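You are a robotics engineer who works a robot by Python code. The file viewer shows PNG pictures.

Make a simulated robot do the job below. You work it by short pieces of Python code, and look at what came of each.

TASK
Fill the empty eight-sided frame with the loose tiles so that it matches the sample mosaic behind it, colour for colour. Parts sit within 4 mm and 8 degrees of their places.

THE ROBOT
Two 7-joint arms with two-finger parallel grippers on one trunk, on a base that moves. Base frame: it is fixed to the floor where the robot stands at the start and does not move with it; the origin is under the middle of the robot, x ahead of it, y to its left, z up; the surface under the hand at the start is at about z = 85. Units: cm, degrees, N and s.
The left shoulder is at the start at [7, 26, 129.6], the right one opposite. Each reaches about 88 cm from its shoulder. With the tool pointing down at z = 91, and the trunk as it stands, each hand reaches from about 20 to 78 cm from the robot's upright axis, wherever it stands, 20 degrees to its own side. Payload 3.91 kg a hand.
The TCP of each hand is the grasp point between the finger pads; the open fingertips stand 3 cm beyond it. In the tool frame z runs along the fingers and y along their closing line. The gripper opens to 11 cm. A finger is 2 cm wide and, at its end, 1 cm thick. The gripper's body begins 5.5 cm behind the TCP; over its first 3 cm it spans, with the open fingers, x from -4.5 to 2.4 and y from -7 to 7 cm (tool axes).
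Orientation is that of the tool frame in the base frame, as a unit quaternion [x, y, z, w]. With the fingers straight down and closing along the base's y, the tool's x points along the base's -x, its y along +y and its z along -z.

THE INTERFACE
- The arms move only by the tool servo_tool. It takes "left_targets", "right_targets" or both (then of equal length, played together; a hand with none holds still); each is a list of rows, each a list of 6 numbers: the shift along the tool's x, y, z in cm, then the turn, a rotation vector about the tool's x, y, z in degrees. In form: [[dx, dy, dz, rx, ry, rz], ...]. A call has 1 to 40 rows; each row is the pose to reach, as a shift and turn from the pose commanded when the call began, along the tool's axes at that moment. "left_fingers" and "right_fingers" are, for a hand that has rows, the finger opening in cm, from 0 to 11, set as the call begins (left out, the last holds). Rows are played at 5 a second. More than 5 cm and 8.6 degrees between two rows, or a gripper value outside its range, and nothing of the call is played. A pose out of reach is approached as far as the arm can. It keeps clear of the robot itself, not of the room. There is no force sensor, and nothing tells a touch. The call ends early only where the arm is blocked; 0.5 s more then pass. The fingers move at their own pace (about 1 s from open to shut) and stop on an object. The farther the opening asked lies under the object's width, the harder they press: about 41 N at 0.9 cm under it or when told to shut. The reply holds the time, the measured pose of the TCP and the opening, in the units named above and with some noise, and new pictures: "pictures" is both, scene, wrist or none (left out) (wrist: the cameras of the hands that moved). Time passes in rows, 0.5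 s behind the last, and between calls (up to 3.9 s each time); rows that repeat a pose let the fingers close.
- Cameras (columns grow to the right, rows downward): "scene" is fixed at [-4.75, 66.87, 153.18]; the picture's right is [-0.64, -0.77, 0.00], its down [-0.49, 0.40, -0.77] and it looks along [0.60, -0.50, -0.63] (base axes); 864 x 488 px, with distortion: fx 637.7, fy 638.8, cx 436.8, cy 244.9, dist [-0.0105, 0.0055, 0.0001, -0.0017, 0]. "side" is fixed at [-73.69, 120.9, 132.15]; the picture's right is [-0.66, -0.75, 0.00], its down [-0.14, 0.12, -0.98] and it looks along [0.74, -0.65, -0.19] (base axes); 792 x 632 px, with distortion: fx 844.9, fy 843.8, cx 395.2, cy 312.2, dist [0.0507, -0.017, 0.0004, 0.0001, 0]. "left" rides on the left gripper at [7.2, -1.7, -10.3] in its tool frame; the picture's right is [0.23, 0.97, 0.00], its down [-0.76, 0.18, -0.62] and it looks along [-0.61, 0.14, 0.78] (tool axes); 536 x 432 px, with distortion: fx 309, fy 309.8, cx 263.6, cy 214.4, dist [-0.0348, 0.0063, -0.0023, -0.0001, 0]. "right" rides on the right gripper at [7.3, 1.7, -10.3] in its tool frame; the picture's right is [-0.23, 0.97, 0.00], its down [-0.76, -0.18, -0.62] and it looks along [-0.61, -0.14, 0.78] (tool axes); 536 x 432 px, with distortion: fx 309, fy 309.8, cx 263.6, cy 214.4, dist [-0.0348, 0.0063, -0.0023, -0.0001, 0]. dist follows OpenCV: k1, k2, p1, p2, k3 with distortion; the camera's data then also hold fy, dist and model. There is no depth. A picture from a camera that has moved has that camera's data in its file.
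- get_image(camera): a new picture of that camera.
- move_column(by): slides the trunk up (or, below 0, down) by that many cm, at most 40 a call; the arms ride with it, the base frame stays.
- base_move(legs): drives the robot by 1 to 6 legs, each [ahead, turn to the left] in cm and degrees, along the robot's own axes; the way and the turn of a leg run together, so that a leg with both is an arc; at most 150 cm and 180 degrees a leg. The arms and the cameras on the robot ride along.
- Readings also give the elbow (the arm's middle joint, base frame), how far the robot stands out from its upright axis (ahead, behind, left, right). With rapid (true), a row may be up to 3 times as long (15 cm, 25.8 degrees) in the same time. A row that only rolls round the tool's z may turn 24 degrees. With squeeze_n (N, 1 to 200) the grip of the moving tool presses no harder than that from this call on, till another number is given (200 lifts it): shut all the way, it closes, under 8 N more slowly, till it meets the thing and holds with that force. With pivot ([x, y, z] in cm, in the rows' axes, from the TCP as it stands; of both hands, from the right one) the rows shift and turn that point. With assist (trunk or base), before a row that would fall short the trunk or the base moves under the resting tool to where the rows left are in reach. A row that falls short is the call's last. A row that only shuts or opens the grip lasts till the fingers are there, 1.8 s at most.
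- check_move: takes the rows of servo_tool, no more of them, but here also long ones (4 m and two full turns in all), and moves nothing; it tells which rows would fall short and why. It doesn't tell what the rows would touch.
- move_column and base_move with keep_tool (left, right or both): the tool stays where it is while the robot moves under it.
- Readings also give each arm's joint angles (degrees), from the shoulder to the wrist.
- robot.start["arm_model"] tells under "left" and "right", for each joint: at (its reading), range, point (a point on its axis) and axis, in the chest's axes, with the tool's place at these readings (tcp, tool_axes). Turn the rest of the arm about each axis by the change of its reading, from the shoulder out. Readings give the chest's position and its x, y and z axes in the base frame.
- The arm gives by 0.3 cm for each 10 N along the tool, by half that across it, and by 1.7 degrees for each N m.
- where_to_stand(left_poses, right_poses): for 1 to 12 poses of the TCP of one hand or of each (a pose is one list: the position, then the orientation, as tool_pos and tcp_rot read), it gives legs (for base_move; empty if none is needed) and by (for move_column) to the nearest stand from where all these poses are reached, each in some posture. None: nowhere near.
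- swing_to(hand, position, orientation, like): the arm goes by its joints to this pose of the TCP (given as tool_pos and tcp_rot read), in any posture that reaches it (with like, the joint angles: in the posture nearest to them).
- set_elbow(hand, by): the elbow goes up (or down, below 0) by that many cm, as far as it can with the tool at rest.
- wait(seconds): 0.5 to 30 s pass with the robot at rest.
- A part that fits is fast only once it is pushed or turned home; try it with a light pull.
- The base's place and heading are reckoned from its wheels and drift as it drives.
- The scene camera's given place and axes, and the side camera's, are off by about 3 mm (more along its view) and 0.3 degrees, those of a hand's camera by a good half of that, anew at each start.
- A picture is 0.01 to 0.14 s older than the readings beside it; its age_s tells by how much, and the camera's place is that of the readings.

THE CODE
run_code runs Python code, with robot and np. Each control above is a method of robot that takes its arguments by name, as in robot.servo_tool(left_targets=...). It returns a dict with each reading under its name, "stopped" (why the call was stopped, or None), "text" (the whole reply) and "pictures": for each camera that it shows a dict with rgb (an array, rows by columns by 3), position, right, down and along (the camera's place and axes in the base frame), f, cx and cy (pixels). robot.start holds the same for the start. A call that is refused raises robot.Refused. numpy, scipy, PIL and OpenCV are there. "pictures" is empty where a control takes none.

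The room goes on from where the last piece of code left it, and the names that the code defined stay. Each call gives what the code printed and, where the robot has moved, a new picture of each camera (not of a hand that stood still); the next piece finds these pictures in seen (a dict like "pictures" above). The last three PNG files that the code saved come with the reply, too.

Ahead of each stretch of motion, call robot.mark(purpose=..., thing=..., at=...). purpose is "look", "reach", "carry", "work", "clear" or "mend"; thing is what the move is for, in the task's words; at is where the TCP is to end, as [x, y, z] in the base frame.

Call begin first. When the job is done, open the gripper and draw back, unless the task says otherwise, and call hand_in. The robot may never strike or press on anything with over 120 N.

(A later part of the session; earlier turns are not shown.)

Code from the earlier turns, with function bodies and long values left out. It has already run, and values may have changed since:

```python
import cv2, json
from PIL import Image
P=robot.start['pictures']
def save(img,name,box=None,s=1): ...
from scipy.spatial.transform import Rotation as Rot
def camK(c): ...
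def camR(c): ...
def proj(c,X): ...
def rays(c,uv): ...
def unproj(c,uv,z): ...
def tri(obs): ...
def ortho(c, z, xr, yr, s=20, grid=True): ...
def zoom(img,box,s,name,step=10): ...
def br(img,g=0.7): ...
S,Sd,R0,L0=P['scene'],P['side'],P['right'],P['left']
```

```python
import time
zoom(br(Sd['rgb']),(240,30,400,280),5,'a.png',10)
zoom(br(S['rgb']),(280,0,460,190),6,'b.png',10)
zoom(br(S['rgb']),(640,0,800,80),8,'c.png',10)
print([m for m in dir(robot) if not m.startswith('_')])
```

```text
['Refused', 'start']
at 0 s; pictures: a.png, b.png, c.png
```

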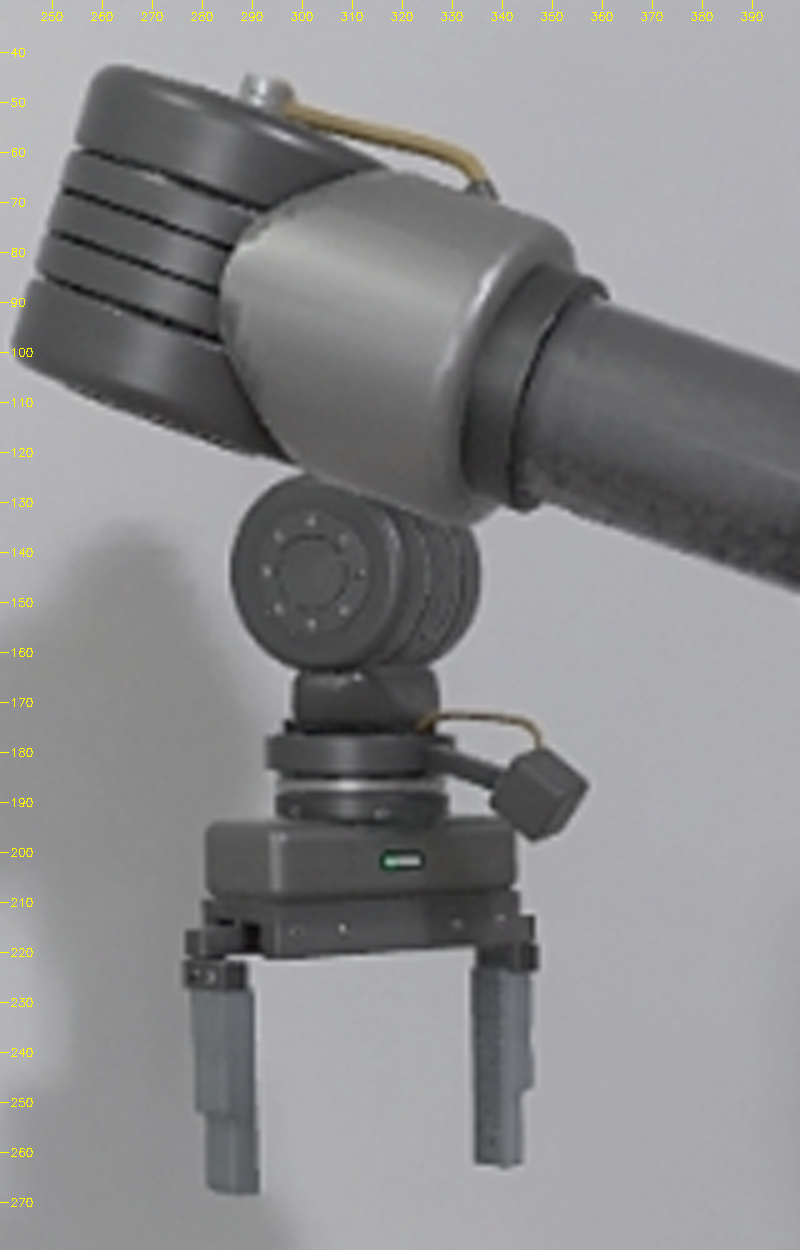

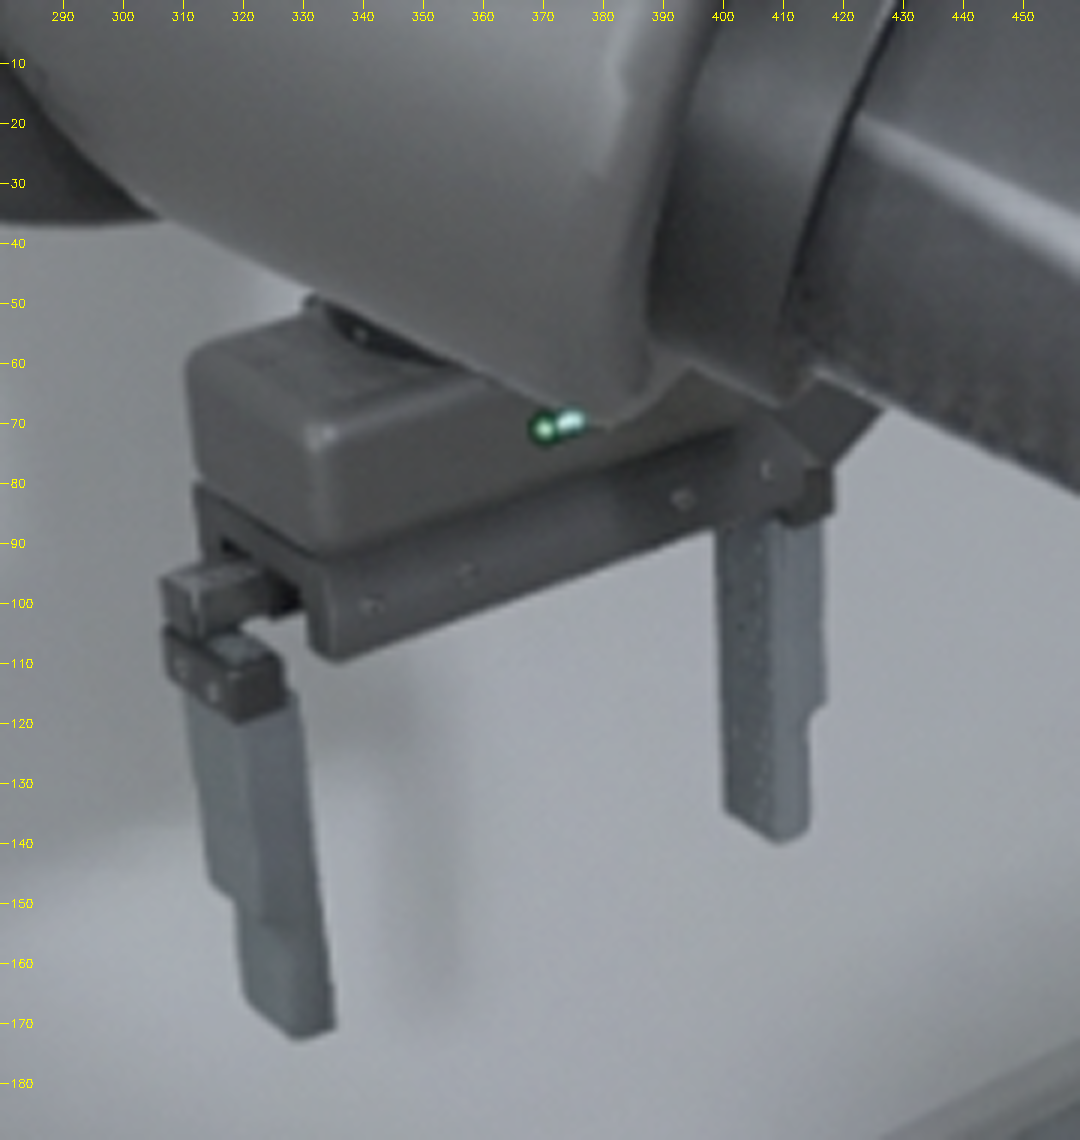

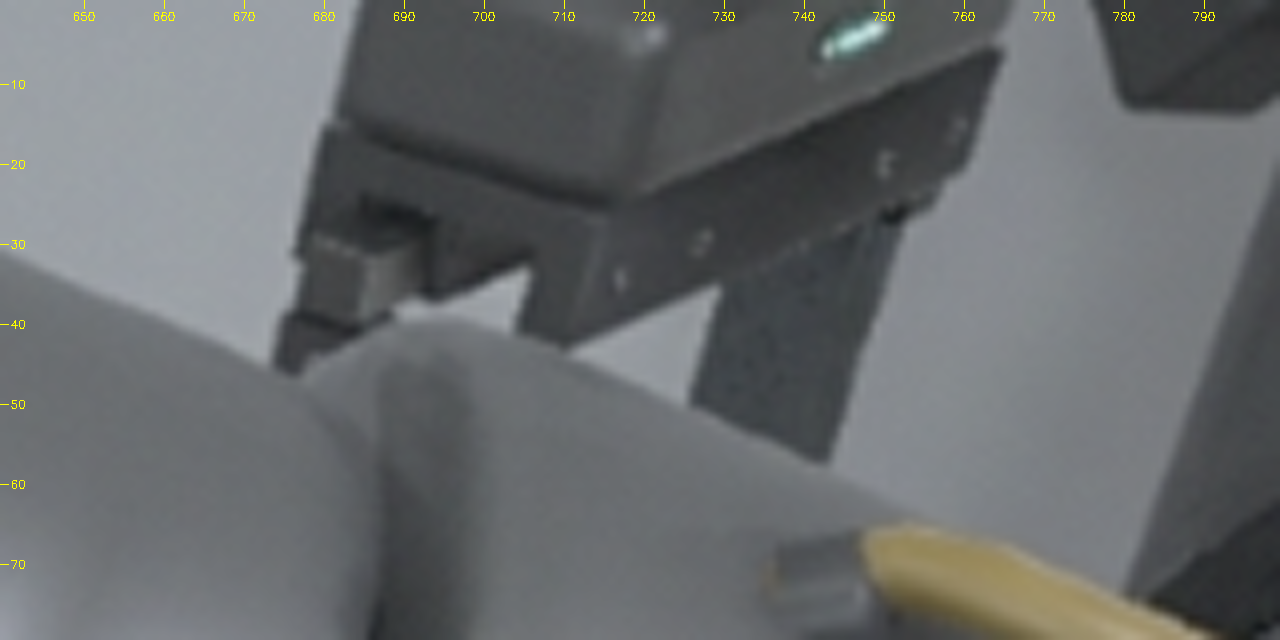

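```python
st=robot.start
def poseof(r,h): return np.array(r[h+'_tool_pos'],float), Rot.from_quat(r[h+'_tcp_rot']).as_matrix()
pL,RL=poseof(st,'left')
def intool(X): return (X-pL)@RL
for nm,a,b in [('body top near',(332.5,71.5),(294,194.5)),('body top far',(311,59),(281,194.5)),('rail bottom near',(335,109.5),(294,221)),('tip L outer near',(329,172.5),(286,268.5)),('tip R',(409,140),(340,263)),('carriage',(319.5,120),(285,228)),('led',(370,70.7),(317,201.5))]:
    X,e=tri([(S,a),(Sd,b)]); print(nm,intool(X),e)
AM=st['arm_model']
def fk(h,q,chest=None,full=False):
    m=AM[h]; R=np.eye(3); t=np.zeros(3); pts=[];axs=[]
    for i in range(7):
        a=np.array(m['axis'][i]);a=a/np.linalg.norm(a);p=np.array(m['point'][i])
        pts.append(R@p+t);axs.append(R@a)
        Ri=Rot.from_rotvec(a*np.radians(q[i]-m['at'][i])).as_matrix()
        t=R@(p-Ri@p)+t; R=R@Ri
    tcp=R@np.array(m['tcp'])+t; Rt=R@np.array(m['tool_axes']).T
    pts=np.array(pts);axs=np.array(axs)
    if chest is not None:
        cp,cR=chest; tcp=cR@tcp+cp; Rt=cR@Rt; pts=pts@cR.T+cp; axs=axs@cR.T
    return (tcp,Rt,pts,axs) if full else (tcp,Rt)
def chestof(r): return np.array(r['chest position'],float),np.array(r['chest axes'],float).T
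for h in('left','right'):
    print(fk(h,st[h+'_joint angles'],chestof(st),True)[::2])
    print('zero',fk(h,[0]*7,None,True))
print(robot.check_move(right_targets=[[-20,-15,0,0,0,0]]))
```

```text
body top near [  1.31   5.3  -10.16] [array([-0.7, -0.1]), array([0.4, 0.1])]
body top far [ -3.24   5.12 -10.01] [array([0.2, 0. ]), array([-0.1, -0. ])]
rail bottom near [ 0.78  5.14 -5.44] [array([-0.2, -0. ]), array([0.1, 0. ])]
tip L outer near [-0.72  6.07  3.21] [array([-0.3, -0. ]), array([0.2, 0. ])]
tip R [-0.71 -6.22  3.23] [array([0.1, 0. ]), array([-0.1, -0. ])]
carriage [-0.15  6.61 -4.24] [array([0.9, 0.1]), array([-0.5, -0.1])]
led [ 1.12  0.29 -8.76] [array([0.2, 0. ]), array([-0.1, -0. ])]
(array([ 53.1 ,  29.15, 114.36]), array([[  6.96,  18.8 , 129.6 ],
       [  6.96,  26.03, 129.6 ],
       [ 15.22,  32.83, 133.4 ],
       [ 36.5 ,  46.34, 142.11],
       [ 50.9 ,  27.94, 140.7 ],
       [ 53.08,  29.14, 133.36],
       [ 53.08,  29.14, 127.86]]))
zero (array([  7.02,  25.99, -87.78]), array([[-1.,  0.,  0.],
       [ 0.,  1., -0.],
       [-0., -0., -1.]]), array([[  6.98,  18.77,   0.01],
       [  6.98,  26.  ,   0.01],
       [  6.99,  26.  , -11.34],
       [ 10.09,  25.99, -37.83],
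       [  7.  ,  25.99, -61.03],
       [  7.  ,  25.99, -68.78],
       [  7.  ,  25.99, -74.28]]), array([[ 0., -1., -0.],
       [ 1., -0.,  0.],
       [-0., -0.,  1.],
       [-0., -1., -0.],
       [ 1., -0.,  0.],
       [-0., -1., -0.],
       [-0.,  0.,  1.]]))
(array([ 30.82,  -7.2 , 119.54]), array([[  6.96, -18.76, 129.6 ],
       [  6.96, -26.  , 129.6 ],
       [ 16.74, -28.05, 134.98],
       [ 39.8 , -29.83, 148.26],
       [ 28.02,  -9.81, 145.28],
       [ 30.8 ,  -7.18, 138.54],
       [ 30.8 ,  -7.19, 133.04]]))
zero (array([  7.01, -26.02, -87.8 ]), array([[-1.,  0.,  0.],
       [ 0.,  1.,  0.],
       [-0.,  0., -1.]]), array([[  6.98, -18.79,   0.01],
       [  6.98, -26.03,   0.01],
       [  6.98, -26.03, -11.34],
       [ 10.09, -26.03, -37.83],
       [  7.  , -26.02, -61.05],
       [  6.99, -26.02, -68.8 ],
       [  7.  , -26.02, -74.3 ]]), array([[ 0., -1., -0.],
       [-1.,  0., -0.],
       [ 0.,  0., -1.],
       [-0., -1., -0.],
       [-1.,  0., -0.],
       [-0., -1., -0.],
       [ 0.,  0., -1.]]))
{'stopped': None, 'text': 'right hand would fall short: row 1 (row 1: joint 3, 7 at its end (1 is at the shoulder); short by 7.4 cm and 0.0 degrees; another posture of the arm reaches the last pose; with assist the robot looks for a place from which the rows are in reach)', 'right hand would fall short': 'row 1 (row 1: joint 3, 7 at its end (1 is at the shoulder); short by 7.4 cm and 0.0 degrees; another posture of the arm reaches the last pose; with assist the robot looks for a place from which the rows are in reach)', 'pictures': {}}
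at 0 s; pictures: scene, side
```

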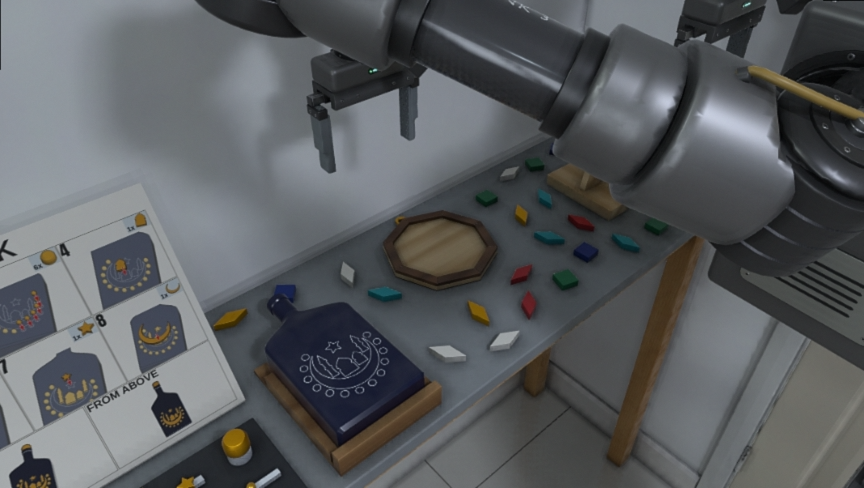

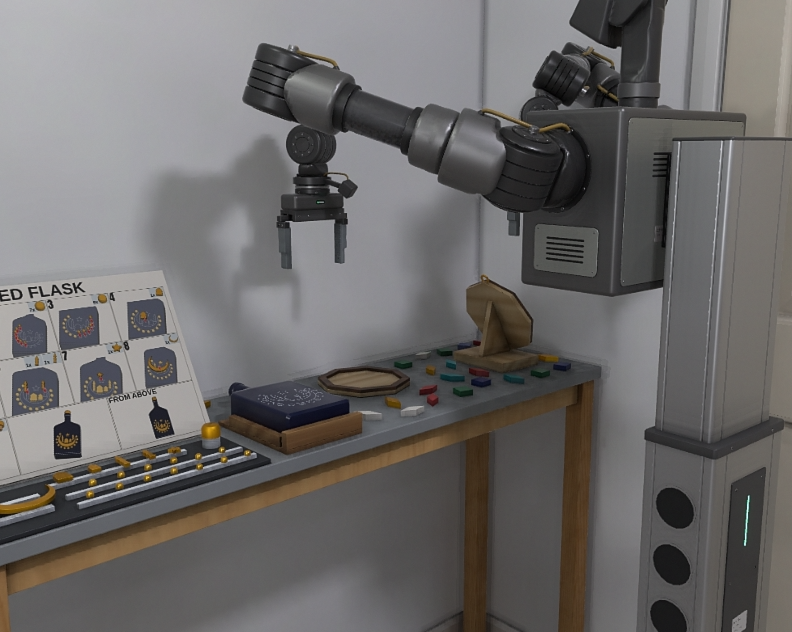

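```python
zoom(br(S['rgb'],0.6),(380,330,760,488),4,'a.png',10)
zoom(br(Sd['rgb'],0.6),(380,560,540,632),8,'b.png',10)
zoom(br(Sd['rgb'],0.8),(620,0,792,200),5,'c.png',10)
print(unproj(S,[[400,488],[500,488],[600,488],[690,488],[864,488]],0))
print(unproj(S,[[400,488],[500,488],[600,488],[690,488],[864,488]],25))
print(unproj(R0,[[180,0],[300,0],[400,0],[535,0]],0),unproj(R0,[[180,0],[300,0],[400,0],[535,0]],25))
```

```text
[[ 69.08  17.81   0.  ]
 [ 52.46  -2.11   0.  ]
 [ 35.8  -22.04   0.  ]
 [ 20.74 -40.01   0.  ]
 [ -8.47 -74.87   0.  ]]
[[ 57.03  25.81  25.  ]
 [ 43.13   9.15  25.  ]
 [ 29.18  -7.53  25.  ]
 [ 16.58 -22.57  25.  ]
 [ -7.87 -51.74  25.  ]]
[[ 24.69 -35.76   0.  ]
 [ 34.42   5.08   0.  ]
 [ 42.21  39.36   0.  ]
 [ 52.57  86.59   0.  ]] [[ 24.5  -29.94  25.  ]
 [ 32.35   3.04  25.  ]
 [ 38.64  30.72  25.  ]
 [ 47.02  68.87  25.  ]]
at 0 s; pictures: a.png, b.png, c.png
```

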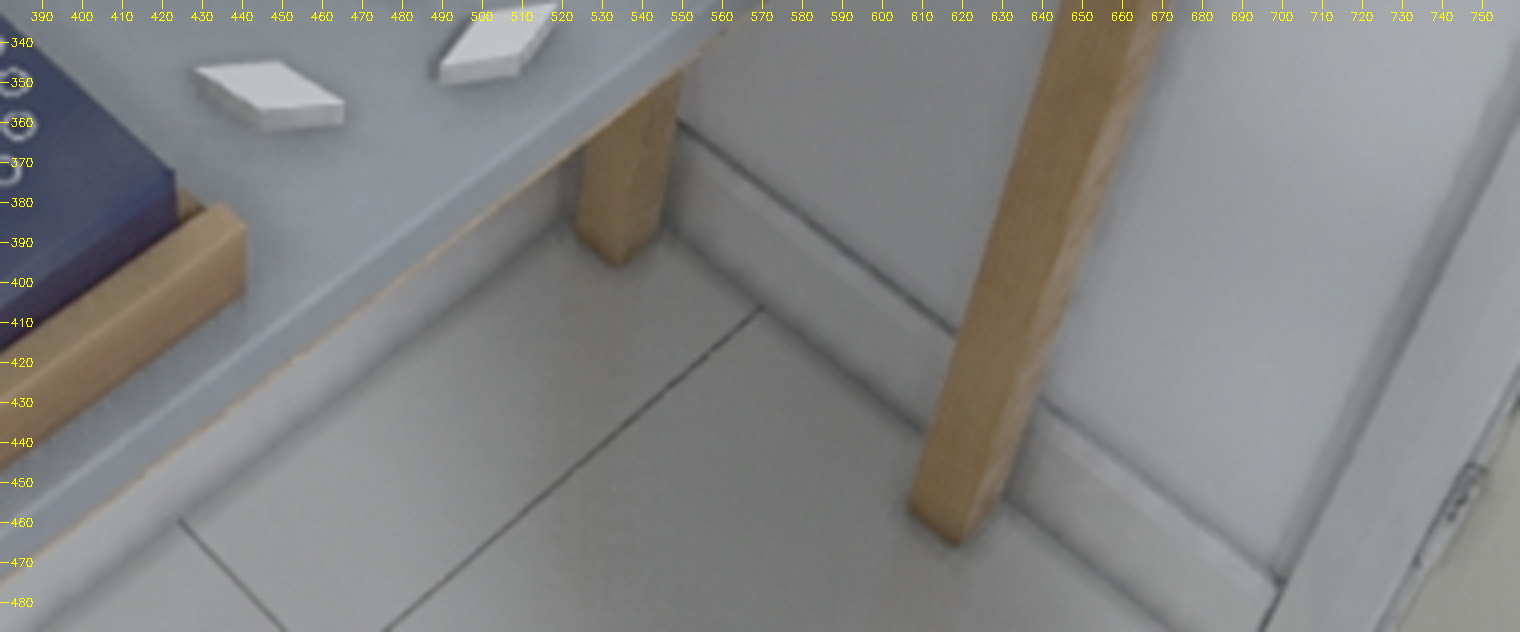

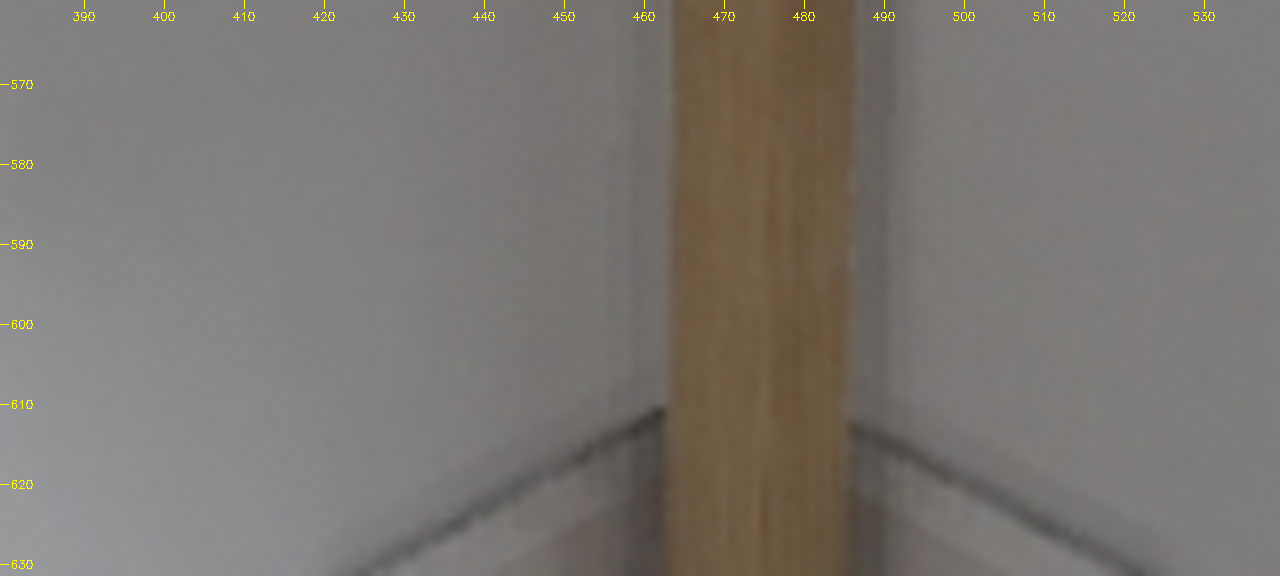

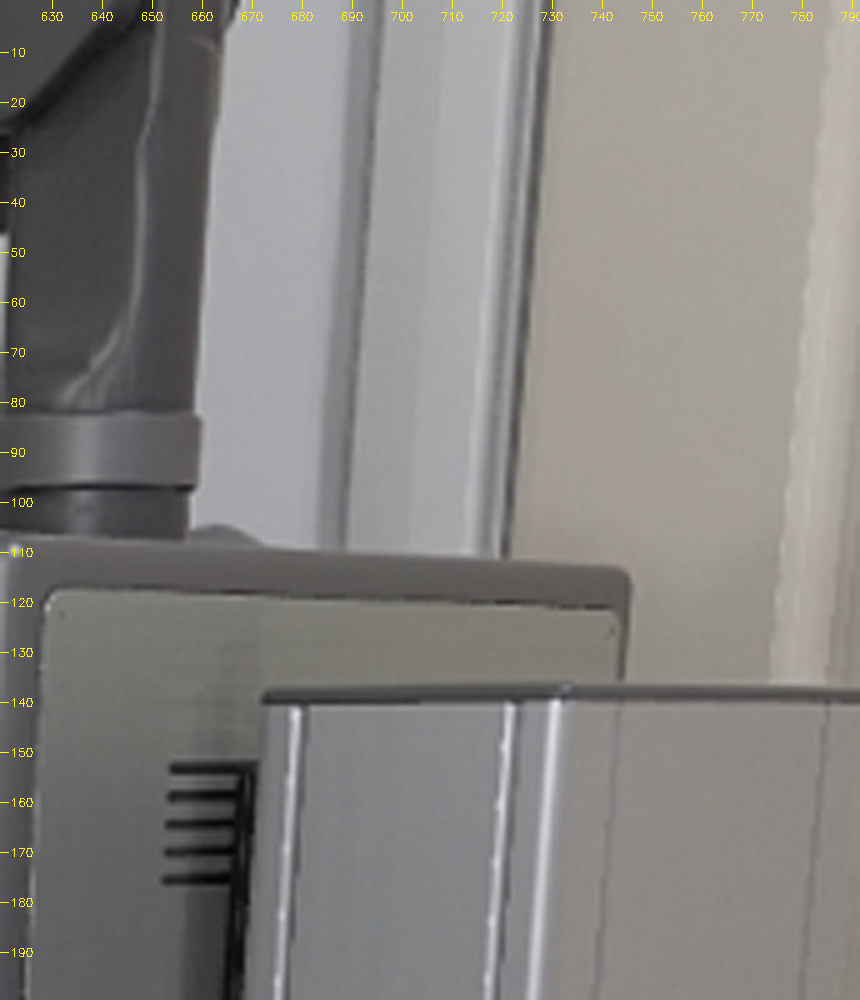

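```python
print(unproj(S,[[424,459.5],[519,385],[388,487],[570,406.5],[632,454],[671,487],[534,396],[618,466]],0))
for z in (8,10,12): print(z,unproj(Sd,[[425,631],[462,611],[486,612.5],[522,630.5]],z),unproj(S,[[550,361],[616,412],[699,475]],z))
# average several frames of every camera (free: robot stands still)
def grab(cam,n=1):
    ims=[];cs=[]
    for i in range(n):
        r=robot.get_image(camera=cam); c=r['pictures'][cam]; ims.append(c['rgb'].astype(np.float32)); cs.append(c)
    c=dict(cs[-1]); c['rgb']=np.clip(np.mean(ims,0)+.5,0,255).astype(np.uint8); c['all']=cs; c['r']=r
    return c
c=grab('right',4)
print({k:v for k,v in c['r'].items() if k!='pictures'})
for q in c['all']: print(q['position'],q['along'],q['age_s'])
```

```text
[[ 71.55   7.84   0.  ]
 [ 72.78 -29.7    0.  ]
 [ 71.3   20.03   0.  ]
 [ 57.8  -35.52   0.  ]
 [ 36.6  -36.59   0.  ]
 [ 24.09 -36.45   0.  ]
 [ 67.1  -30.21   0.  ]
 [ 36.78 -30.75   0.  ]]
8 [[ 74.09 -19.45   8.  ]
 [ 74.52 -33.77   8.  ]
 [ 69.69 -38.17   8.  ]
 [ 57.55 -38.84   8.  ]] [[ 69.09 -37.98   8.  ]
 [ 45.25 -38.45   8.  ]
 [ 19.97 -39.23   8.  ]]
10 [[ 71.71 -17.19  10.  ]
 [ 72.13 -31.28  10.  ]
 [ 67.38 -35.61  10.  ]
 [ 55.44 -36.27  10.  ]] [[ 68.07 -36.53  10.  ]
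 [ 44.56 -37.    10.  ]
 [ 19.63 -37.77  10.  ]]
12 [[ 69.33 -14.93  12.  ]
 [ 69.74 -28.79  12.  ]
 [ 65.07 -33.05  12.  ]
 [ 53.32 -33.69  12.  ]] [[ 67.05 -35.09  12.  ]
 [ 43.87 -35.55  12.  ]
 [ 19.29 -36.31  12.  ]]
{'stopped': None, 'text': 'taken', 'taken': ''}
[ 23.69  -5.51 129.94] [ 0.61 -0.14 -0.78] 0.038
[ 23.69  -5.51 129.94] [ 0.61 -0.14 -0.78] 0.038
[ 23.69  -5.51 129.94] [ 0.61 -0.14 -0.78] 0.038
[ 23.69  -5.51 129.94] [ 0.61 -0.14 -0.78] 0.038
at 0 s; pictures: none, as the robot has not moved
```

```python
print(np.abs(c['all'][0]['rgb'].astype(int)-c['all'][1]['rgb']).mean())
from scipy.optimize import least_squares, minimize, lsq_linear
RNG=np.array(AM['left']['range'])
def jac(h,q,chest):
    p,R,pts,axs=fk(h,q,chest,True)
    J=np.r_[np.cross(axs,p-pts).T,axs.T]  # per rad, cm
    return p,R,J,pts
def iksolve(h,q,chest,pt,Rt,it=30,wr=30.,W=None,tol=1e-3):
    q=np.array(q,float); W=np.ones(7) if W is None else W
    for k in range(it):
        p,R,J,pts=jac(h,q,chest)
        e=np.r_[pt-p,wr*Rot.from_matrix(Rt@R.T).as_rotvec()]
        if np.linalg.norm(e)<tol: break
        J=J.copy();J[3:]*=wr
        A=np.r_[J,0.5*np.diag(W)]; b=np.r_[e,np.zeros(7)]
        lo=np.radians(RNG[:,0]+1-q); hi=np.radians(RNG[:,1]-1-q)
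        dq=np.linalg.lstsq(A,b,rcond=None)[0]
        if (dq<lo).any() or (dq>hi).any(): dq=lsq_linear(A,b,(np.minimum(lo,0)-1e-9,np.maximum(hi,0)+1e-9),method='bvls').x
        m=np.abs(dq).max()
        if m>0.2: dq*=0.2/m
        q+=np.degrees(dq)
    p,R,J,pts=jac(h,q,chest)
    return q,np.linalg.norm(pt-p),np.degrees(np.linalg.norm(Rot.from_matrix(Rt@R.T).as_rotvec())),pts
R_DOWN=np.array([[-1,0,0],[0,1,0],[0,0,-1.]])
def Rz(a): return Rot.from_euler('z',a,degrees=True).as_matrix()
def Rtool(yaw,tilt=0): return Rz(yaw)@R_DOWN@Rot.from_euler('y',tilt,degrees=True).as_matrix()
q=st['right_joint angles']; p0,R0_=poseof(st,'right'); ch=chestof(st)
for t in np.linspace(0,1,11):
    q,e,er,pts=iksolve('right',q,ch,p0+t*np.array([20,-15,0]),R0_)
    print(q.round(0),round(e,2),pts[3])
for rows in ([[-10,-7.5,0,0,0,0]],[[-14,-10.5,0,0,0,0]],[[-20,0,0,0,0,0]],[[0,-15,0,0,0,0]],[[-20,0,30,0,0,0]],[[-20,-15,30,0,0,0]]):
    print(rows,robot.check_move(right_targets=rows)['text'])
```

```text
1.390312615164916
[ 119.   11.  -80.  138.  -77.   30. -136.] 0.0 [ 39.79 -29.96 148.25]
[ 118.   14.  -82.  136.  -79.   29. -142.] 0.0 [ 39.77 -32.15 147.68]
[ 118.   17.  -83.  134.  -81.   29. -149.] 0.0 [ 39.63 -34.16 147.13]
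[ 117.   20.  -85.  132.  -82.   28. -155.] 0.0 [ 39.41 -35.96 146.61]
[ 118.   22.  -88.  129.  -83.   28. -161.] 0.0 [ 38.95 -37.57 146.47]
[ 118.   25.  -91.  126.  -83.   27. -167.] 0.0 [ 38.38 -38.92 146.54]
[ 138.   21. -124.  123.  -54.   30. -171.] 0.0 [ 32.41 -36.86 155.59]
[ 149.   11. -146.  121.  -31.   32. -171.] 0.42 [ 28.72 -31.58 160.21]
[ 147.   12. -146.  119.  -32.   32. -171.] 1.57 [ 29.32 -32.03 159.69]
[ 146.   12. -146.  118.  -34.   31. -171.] 2.71 [ 29.9  -32.47 159.15]
[ 145.   13. -146.  116.  -36.   31. -171.] 3.84 [ 30.47 -32.9  158.6 ]
[[-10, -7.5, 0, 0, 0, 0]] every row is in reach
[[-14, -10.5, 0, 0, 0, 0]] every row is in reach
[[-20, 0, 0, 0, 0, 0]] every row is in reach
[[0, -15, 0, 0, 0, 0]] right hand would fall short: row 1 (row 1: joint 3, 4 at its end (1 is at the shoulder); short by 7.5 cm and 0.0 degrees; the last pose is in reach with the trunk moved by -10.0 cm; with assist the robot looks for a place from which the rows are in reach)
[[-20, 0, 30, 0, 0, 0]] every row is in reach
[[-20, -15, 30, 0, 0, 0]] right hand would fall short: row 1 (row 1: joint 3, 7 at its end (1 is at the shoulder); short by 12.3 cm and 0.0 degrees; another posture of the arm reaches the last pose; with assist the robot looks for a place from which the rows are in reach)
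at 0 s; pictures: scene, side
```

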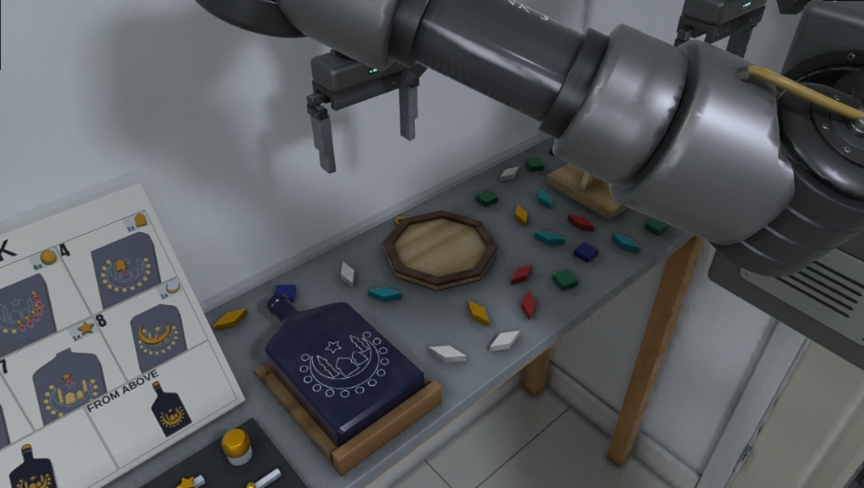

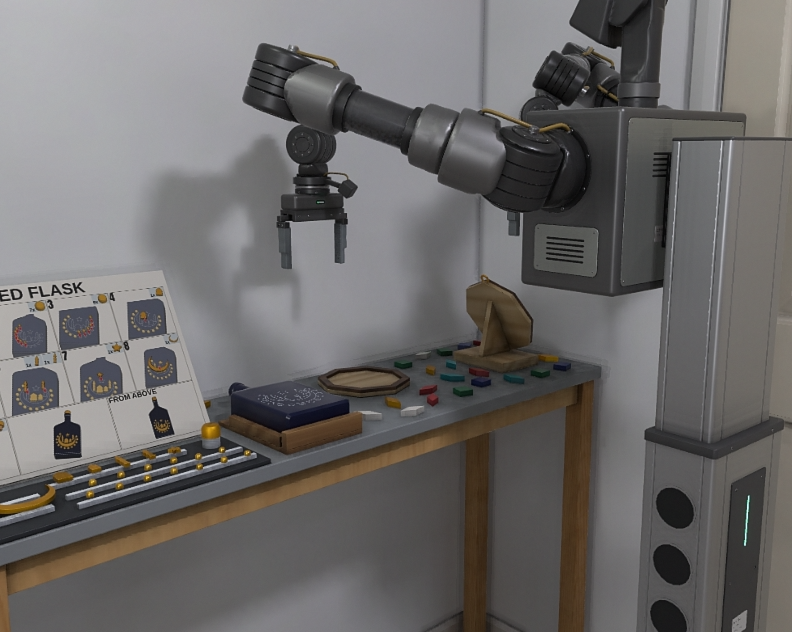

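```python
def chest_at(x,y,hd,z=129.6): return np.array([x,y,z],float),Rz(hd)
def manifold(h,chest,pt,Rt,n=40,seed=0):
    rng=np.random.default_rng(seed); out=[]
    for i in range(n):
        q0=RNG[:,0]+rng.random(7)*(RNG[:,1]-RNG[:,0])
        q,e,er,pts=iksolve(h,q0,chest,np.array(pt,float),Rt,it=60,tol=1e-2)
        if e<0.05 and er<0.1: out.append((q,pts[3]))
    return out
t0=time.time()
for zc in(129.6,142):
  for pt,yaw in(((64,-30,88),-7),((56,14,89),0),((37.5,-26.5,88),-15)):
    o=manifold('right',chest_at(5,18,0,zc),pt,Rtool(yaw),n=25)
    o.sort(key=lambda a:a[1][2])
    print(zc,pt,len(o))
    for q,e in o[::max(1,len(o)//6)]: print('   ',q.round(0),e.round(0))
print(time.time()-t0)
```

```text
129.6 (64, -30, 88) 7
    [  47.   16.   -4.   44.   80. -104.  -82.] [ 41. -18. 107.]
    [  75.    4.   93.   46.   78.   -9. -132.] [ 48. -14. 120.]
    [ 72.  41. -85.  47. -76.  -5. 102.] [ 41. -30. 121.]
    [  79.   41. -104.   52.  -68.    6.  111.] [ 42. -30. 123.]
    [  91.    9.  137.   61.   47.   21. -160.] [ 49. -16. 128.]
    [  92.   36. -143.   62.  -43.   23.  132.] [ 44. -29. 128.]
    [  92.   10.  141.   62.   42.   24. -164.] [ 49. -16. 129.]
129.6 (56, 14, 89) 2
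    [  80.    3. -104.   79.  -74.   -7.  166.] [ 49.  -7. 122.]
    [  82.    3. -107.   80.  -71.   -5.  167.] [ 49.  -7. 123.]
129.6 (37.5, -26.5, 88) 5
    [ 75.  -7. 108. 121.  80. -23. 171.] [ 48.  -6. 119.]
    [ 100.   67. -144.  122.  -48.  -18.  151.] [ 29. -42. 130.]
    [ 99.  11. 143. 123.  37. -17. 165.] [ 49. -17. 133.]
    [101.  13. 145. 123.  33. -17. 165.] [ 48. -18. 134.]
    [101.  13. 145. 123.  33. -17. 165.] [ 48. -18. 134.]
142 (64, -30, 88) 12
    [ 39.  20.  12.  35. -33. -76.  17.] [ 37. -22. 117.]
    [ 52.  10.  37.  20.  50. -59. -70.] [ 43. -17. 121.]
    [  64.   22. -122.   14.  -51.   30.  107.] [ 44. -20. 125.]
    [ 59.  14.  48.   5.  51. -45. -73.] [ 44. -20. 125.]
    [ 56.  25. -24.   5. -51. -45.  41.] [ 43. -23. 125.]
    [  69.   17.  146.   28.   44.   29. -150.] [ 44. -21. 127.]
142 (56, 14, 89) 6
    [ 24. -14. -32.  64.  48. -93. -13.] [ 29.   3. 110.]
    [ 51.  -0. -66.  52. -78. -43. 129.] [ 42.  -5. 119.]
    [ 53.   0. -71.  52. -77. -39. 131.] [ 43.  -5. 120.]
    [ 60.   0. -89.  55. -72. -25. 141.] [ 45.  -5. 123.]
    [  69.   -2. -114.   61.  -60.   -7.  155.] [ 47.  -4. 128.]
    [  70.   -2. -115.   61.  -59.   -6.  156.] [ 47.  -4. 128.]
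142 (37.5, -26.5, 88) 9
    [  -5.   16.    3.  100.   71. -107.  -57.] [ 12. -18. 106.]
    [  50.  -12.   96.   99.   81.  -41. -160.] [ 41.  -3. 118.]
    [ 11.  58. -38. 100. -71. -35. 123.] [ 19. -39. 121.]
    [  66.   -6.  121.  101.   61.  -30. -169.] [ 46.  -7. 125.]
    [ 26.  64. -63. 101. -60. -30. 128.] [ 22. -41. 125.]
    [ 27.  64. -64. 102. -60. -30. 128.] [ 22. -41. 125.]
    [  68.   -4.  125.  102.   58.  -29. -171.] [ 46.  -8. 126.]
    [ 32.  65. -73. 102. -57. -28. 130.] [ 23. -41. 127.]
    [  75.   58. -139.  104.  -30.  -20.  143.] [ 32. -39. 134.]
13.207525968551636
at 0 s; pictures: none, as the robot has not moved
```

```python
from scipy.ndimage import map_coordinates, gaussian_filter
V0={n:grab(n,6) for n in('scene','side','right','left')}
for n in V0: V0[n]['cam']=n
# tiles: name:[x,y,angle]; rhombus angle = long axis, square angle = a side
T={'Y1':[63.6,48.3,88],'B1':[63.3,39.5,42],'W1':[60.9,29.9,-20],'T1':[53.5,28,42],'W2':[38.6,28.7,32],'Y2':[41.3,19.8,-1],'W3':[34.8,20.8,82],
'R1':[37.8,12.7,-45],'R2':[43.2,8.7,-88],'G1':[38,4.2,-12],'G2':[61.9,-1.2,0],'Y3':[54.2,-2.3,-28],'T2':[46.7,-1.5,30],'B2':[40.3,-3.5,3],
'W4':[65.1,-10.3,92],'T3':[55.1,-9.3,-22],'R3':[46,-9,7],'T4':[37.6,-10.5,1],'G3':[64.3,-16.5,-18],'G4':[37.1,-18.5,2],'B3':[37.6,-26.5,14],'R4':[64.3,-30,14],'Y4':[44.8,-30.2,22],'B4':[64,-23.3,20]}
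def issq(n): return n[0] in 'GB'
def poly(sq,x,y,a,s):
    if sq: v=np.array([[1,1],[-1,1],[-1,-1],[1,-1]])*s/2
    else:
        L=s*np.cos(np.pi/8);W=s*np.sin(np.pi/8); v=np.array([[L,0],[0,W],[-L,0],[0,-W]])
    a=np.radians(a); return v@np.array([[np.cos(a),np.sin(a)],[-np.sin(a),np.cos(a)]])+[x,y]
def drawp(im,c,pts,box,s,col,closed=True):
    pts=np.array(pts); 
    if closed: pts=np.r_[pts,pts[:1]]
    uv=(proj(c,pts)-box[:2]+.5)*s-.5
    if np.abs(uv).max()>8000: return
    cv2.polylines(im,[np.round(uv*16).astype(np.int32)],False,col,1,cv2.LINE_AA,4)
def overlay(c,name,box=None,s=3,tiles=None,g=0.8,extra=(),ztop=86.15,side=2.85,lab=True):
    H,W=c['rgb'].shape[:2]; box=np.array(box if box is not None else (0,0,W,H))
    im=cv2.resize(br(c['rgb'],g)[box[1]:box[3],box[0]:box[2]],None,fx=s,fy=s,interpolation=cv2.INTER_CUBIC).copy()
    for n,t in (tiles or {}).items():
        z=t[3] if len(t)>3 else ztop
        v=poly(issq(n),*t[:3],side); drawp(im,c,np.c_[v,np.full(4,z)],box,s,(255,0,255))
        uv=(proj(c,[t[0],t[1],z])-box[:2])*s
        if lab and np.abs(uv).max()<8000: cv2.putText(im,n,(int(uv[0])-8,int(uv[1])+4),0,0.4,(0,0,0),1)
    for e in extra: drawp(im,c,e,box,s,(0,255,0))
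    Image.fromarray(im).save(name)
overlay(V0['scene'],'a.png',(200,130,700,380),3,T)
overlay(V0['right'],'b.png',(100,0,536,280),3,T)
overlay(V0['left'],'c.png',(0,0,420,200),4,T)
```

```text
at 0 s; pictures: a.png, b.png, c.png
```

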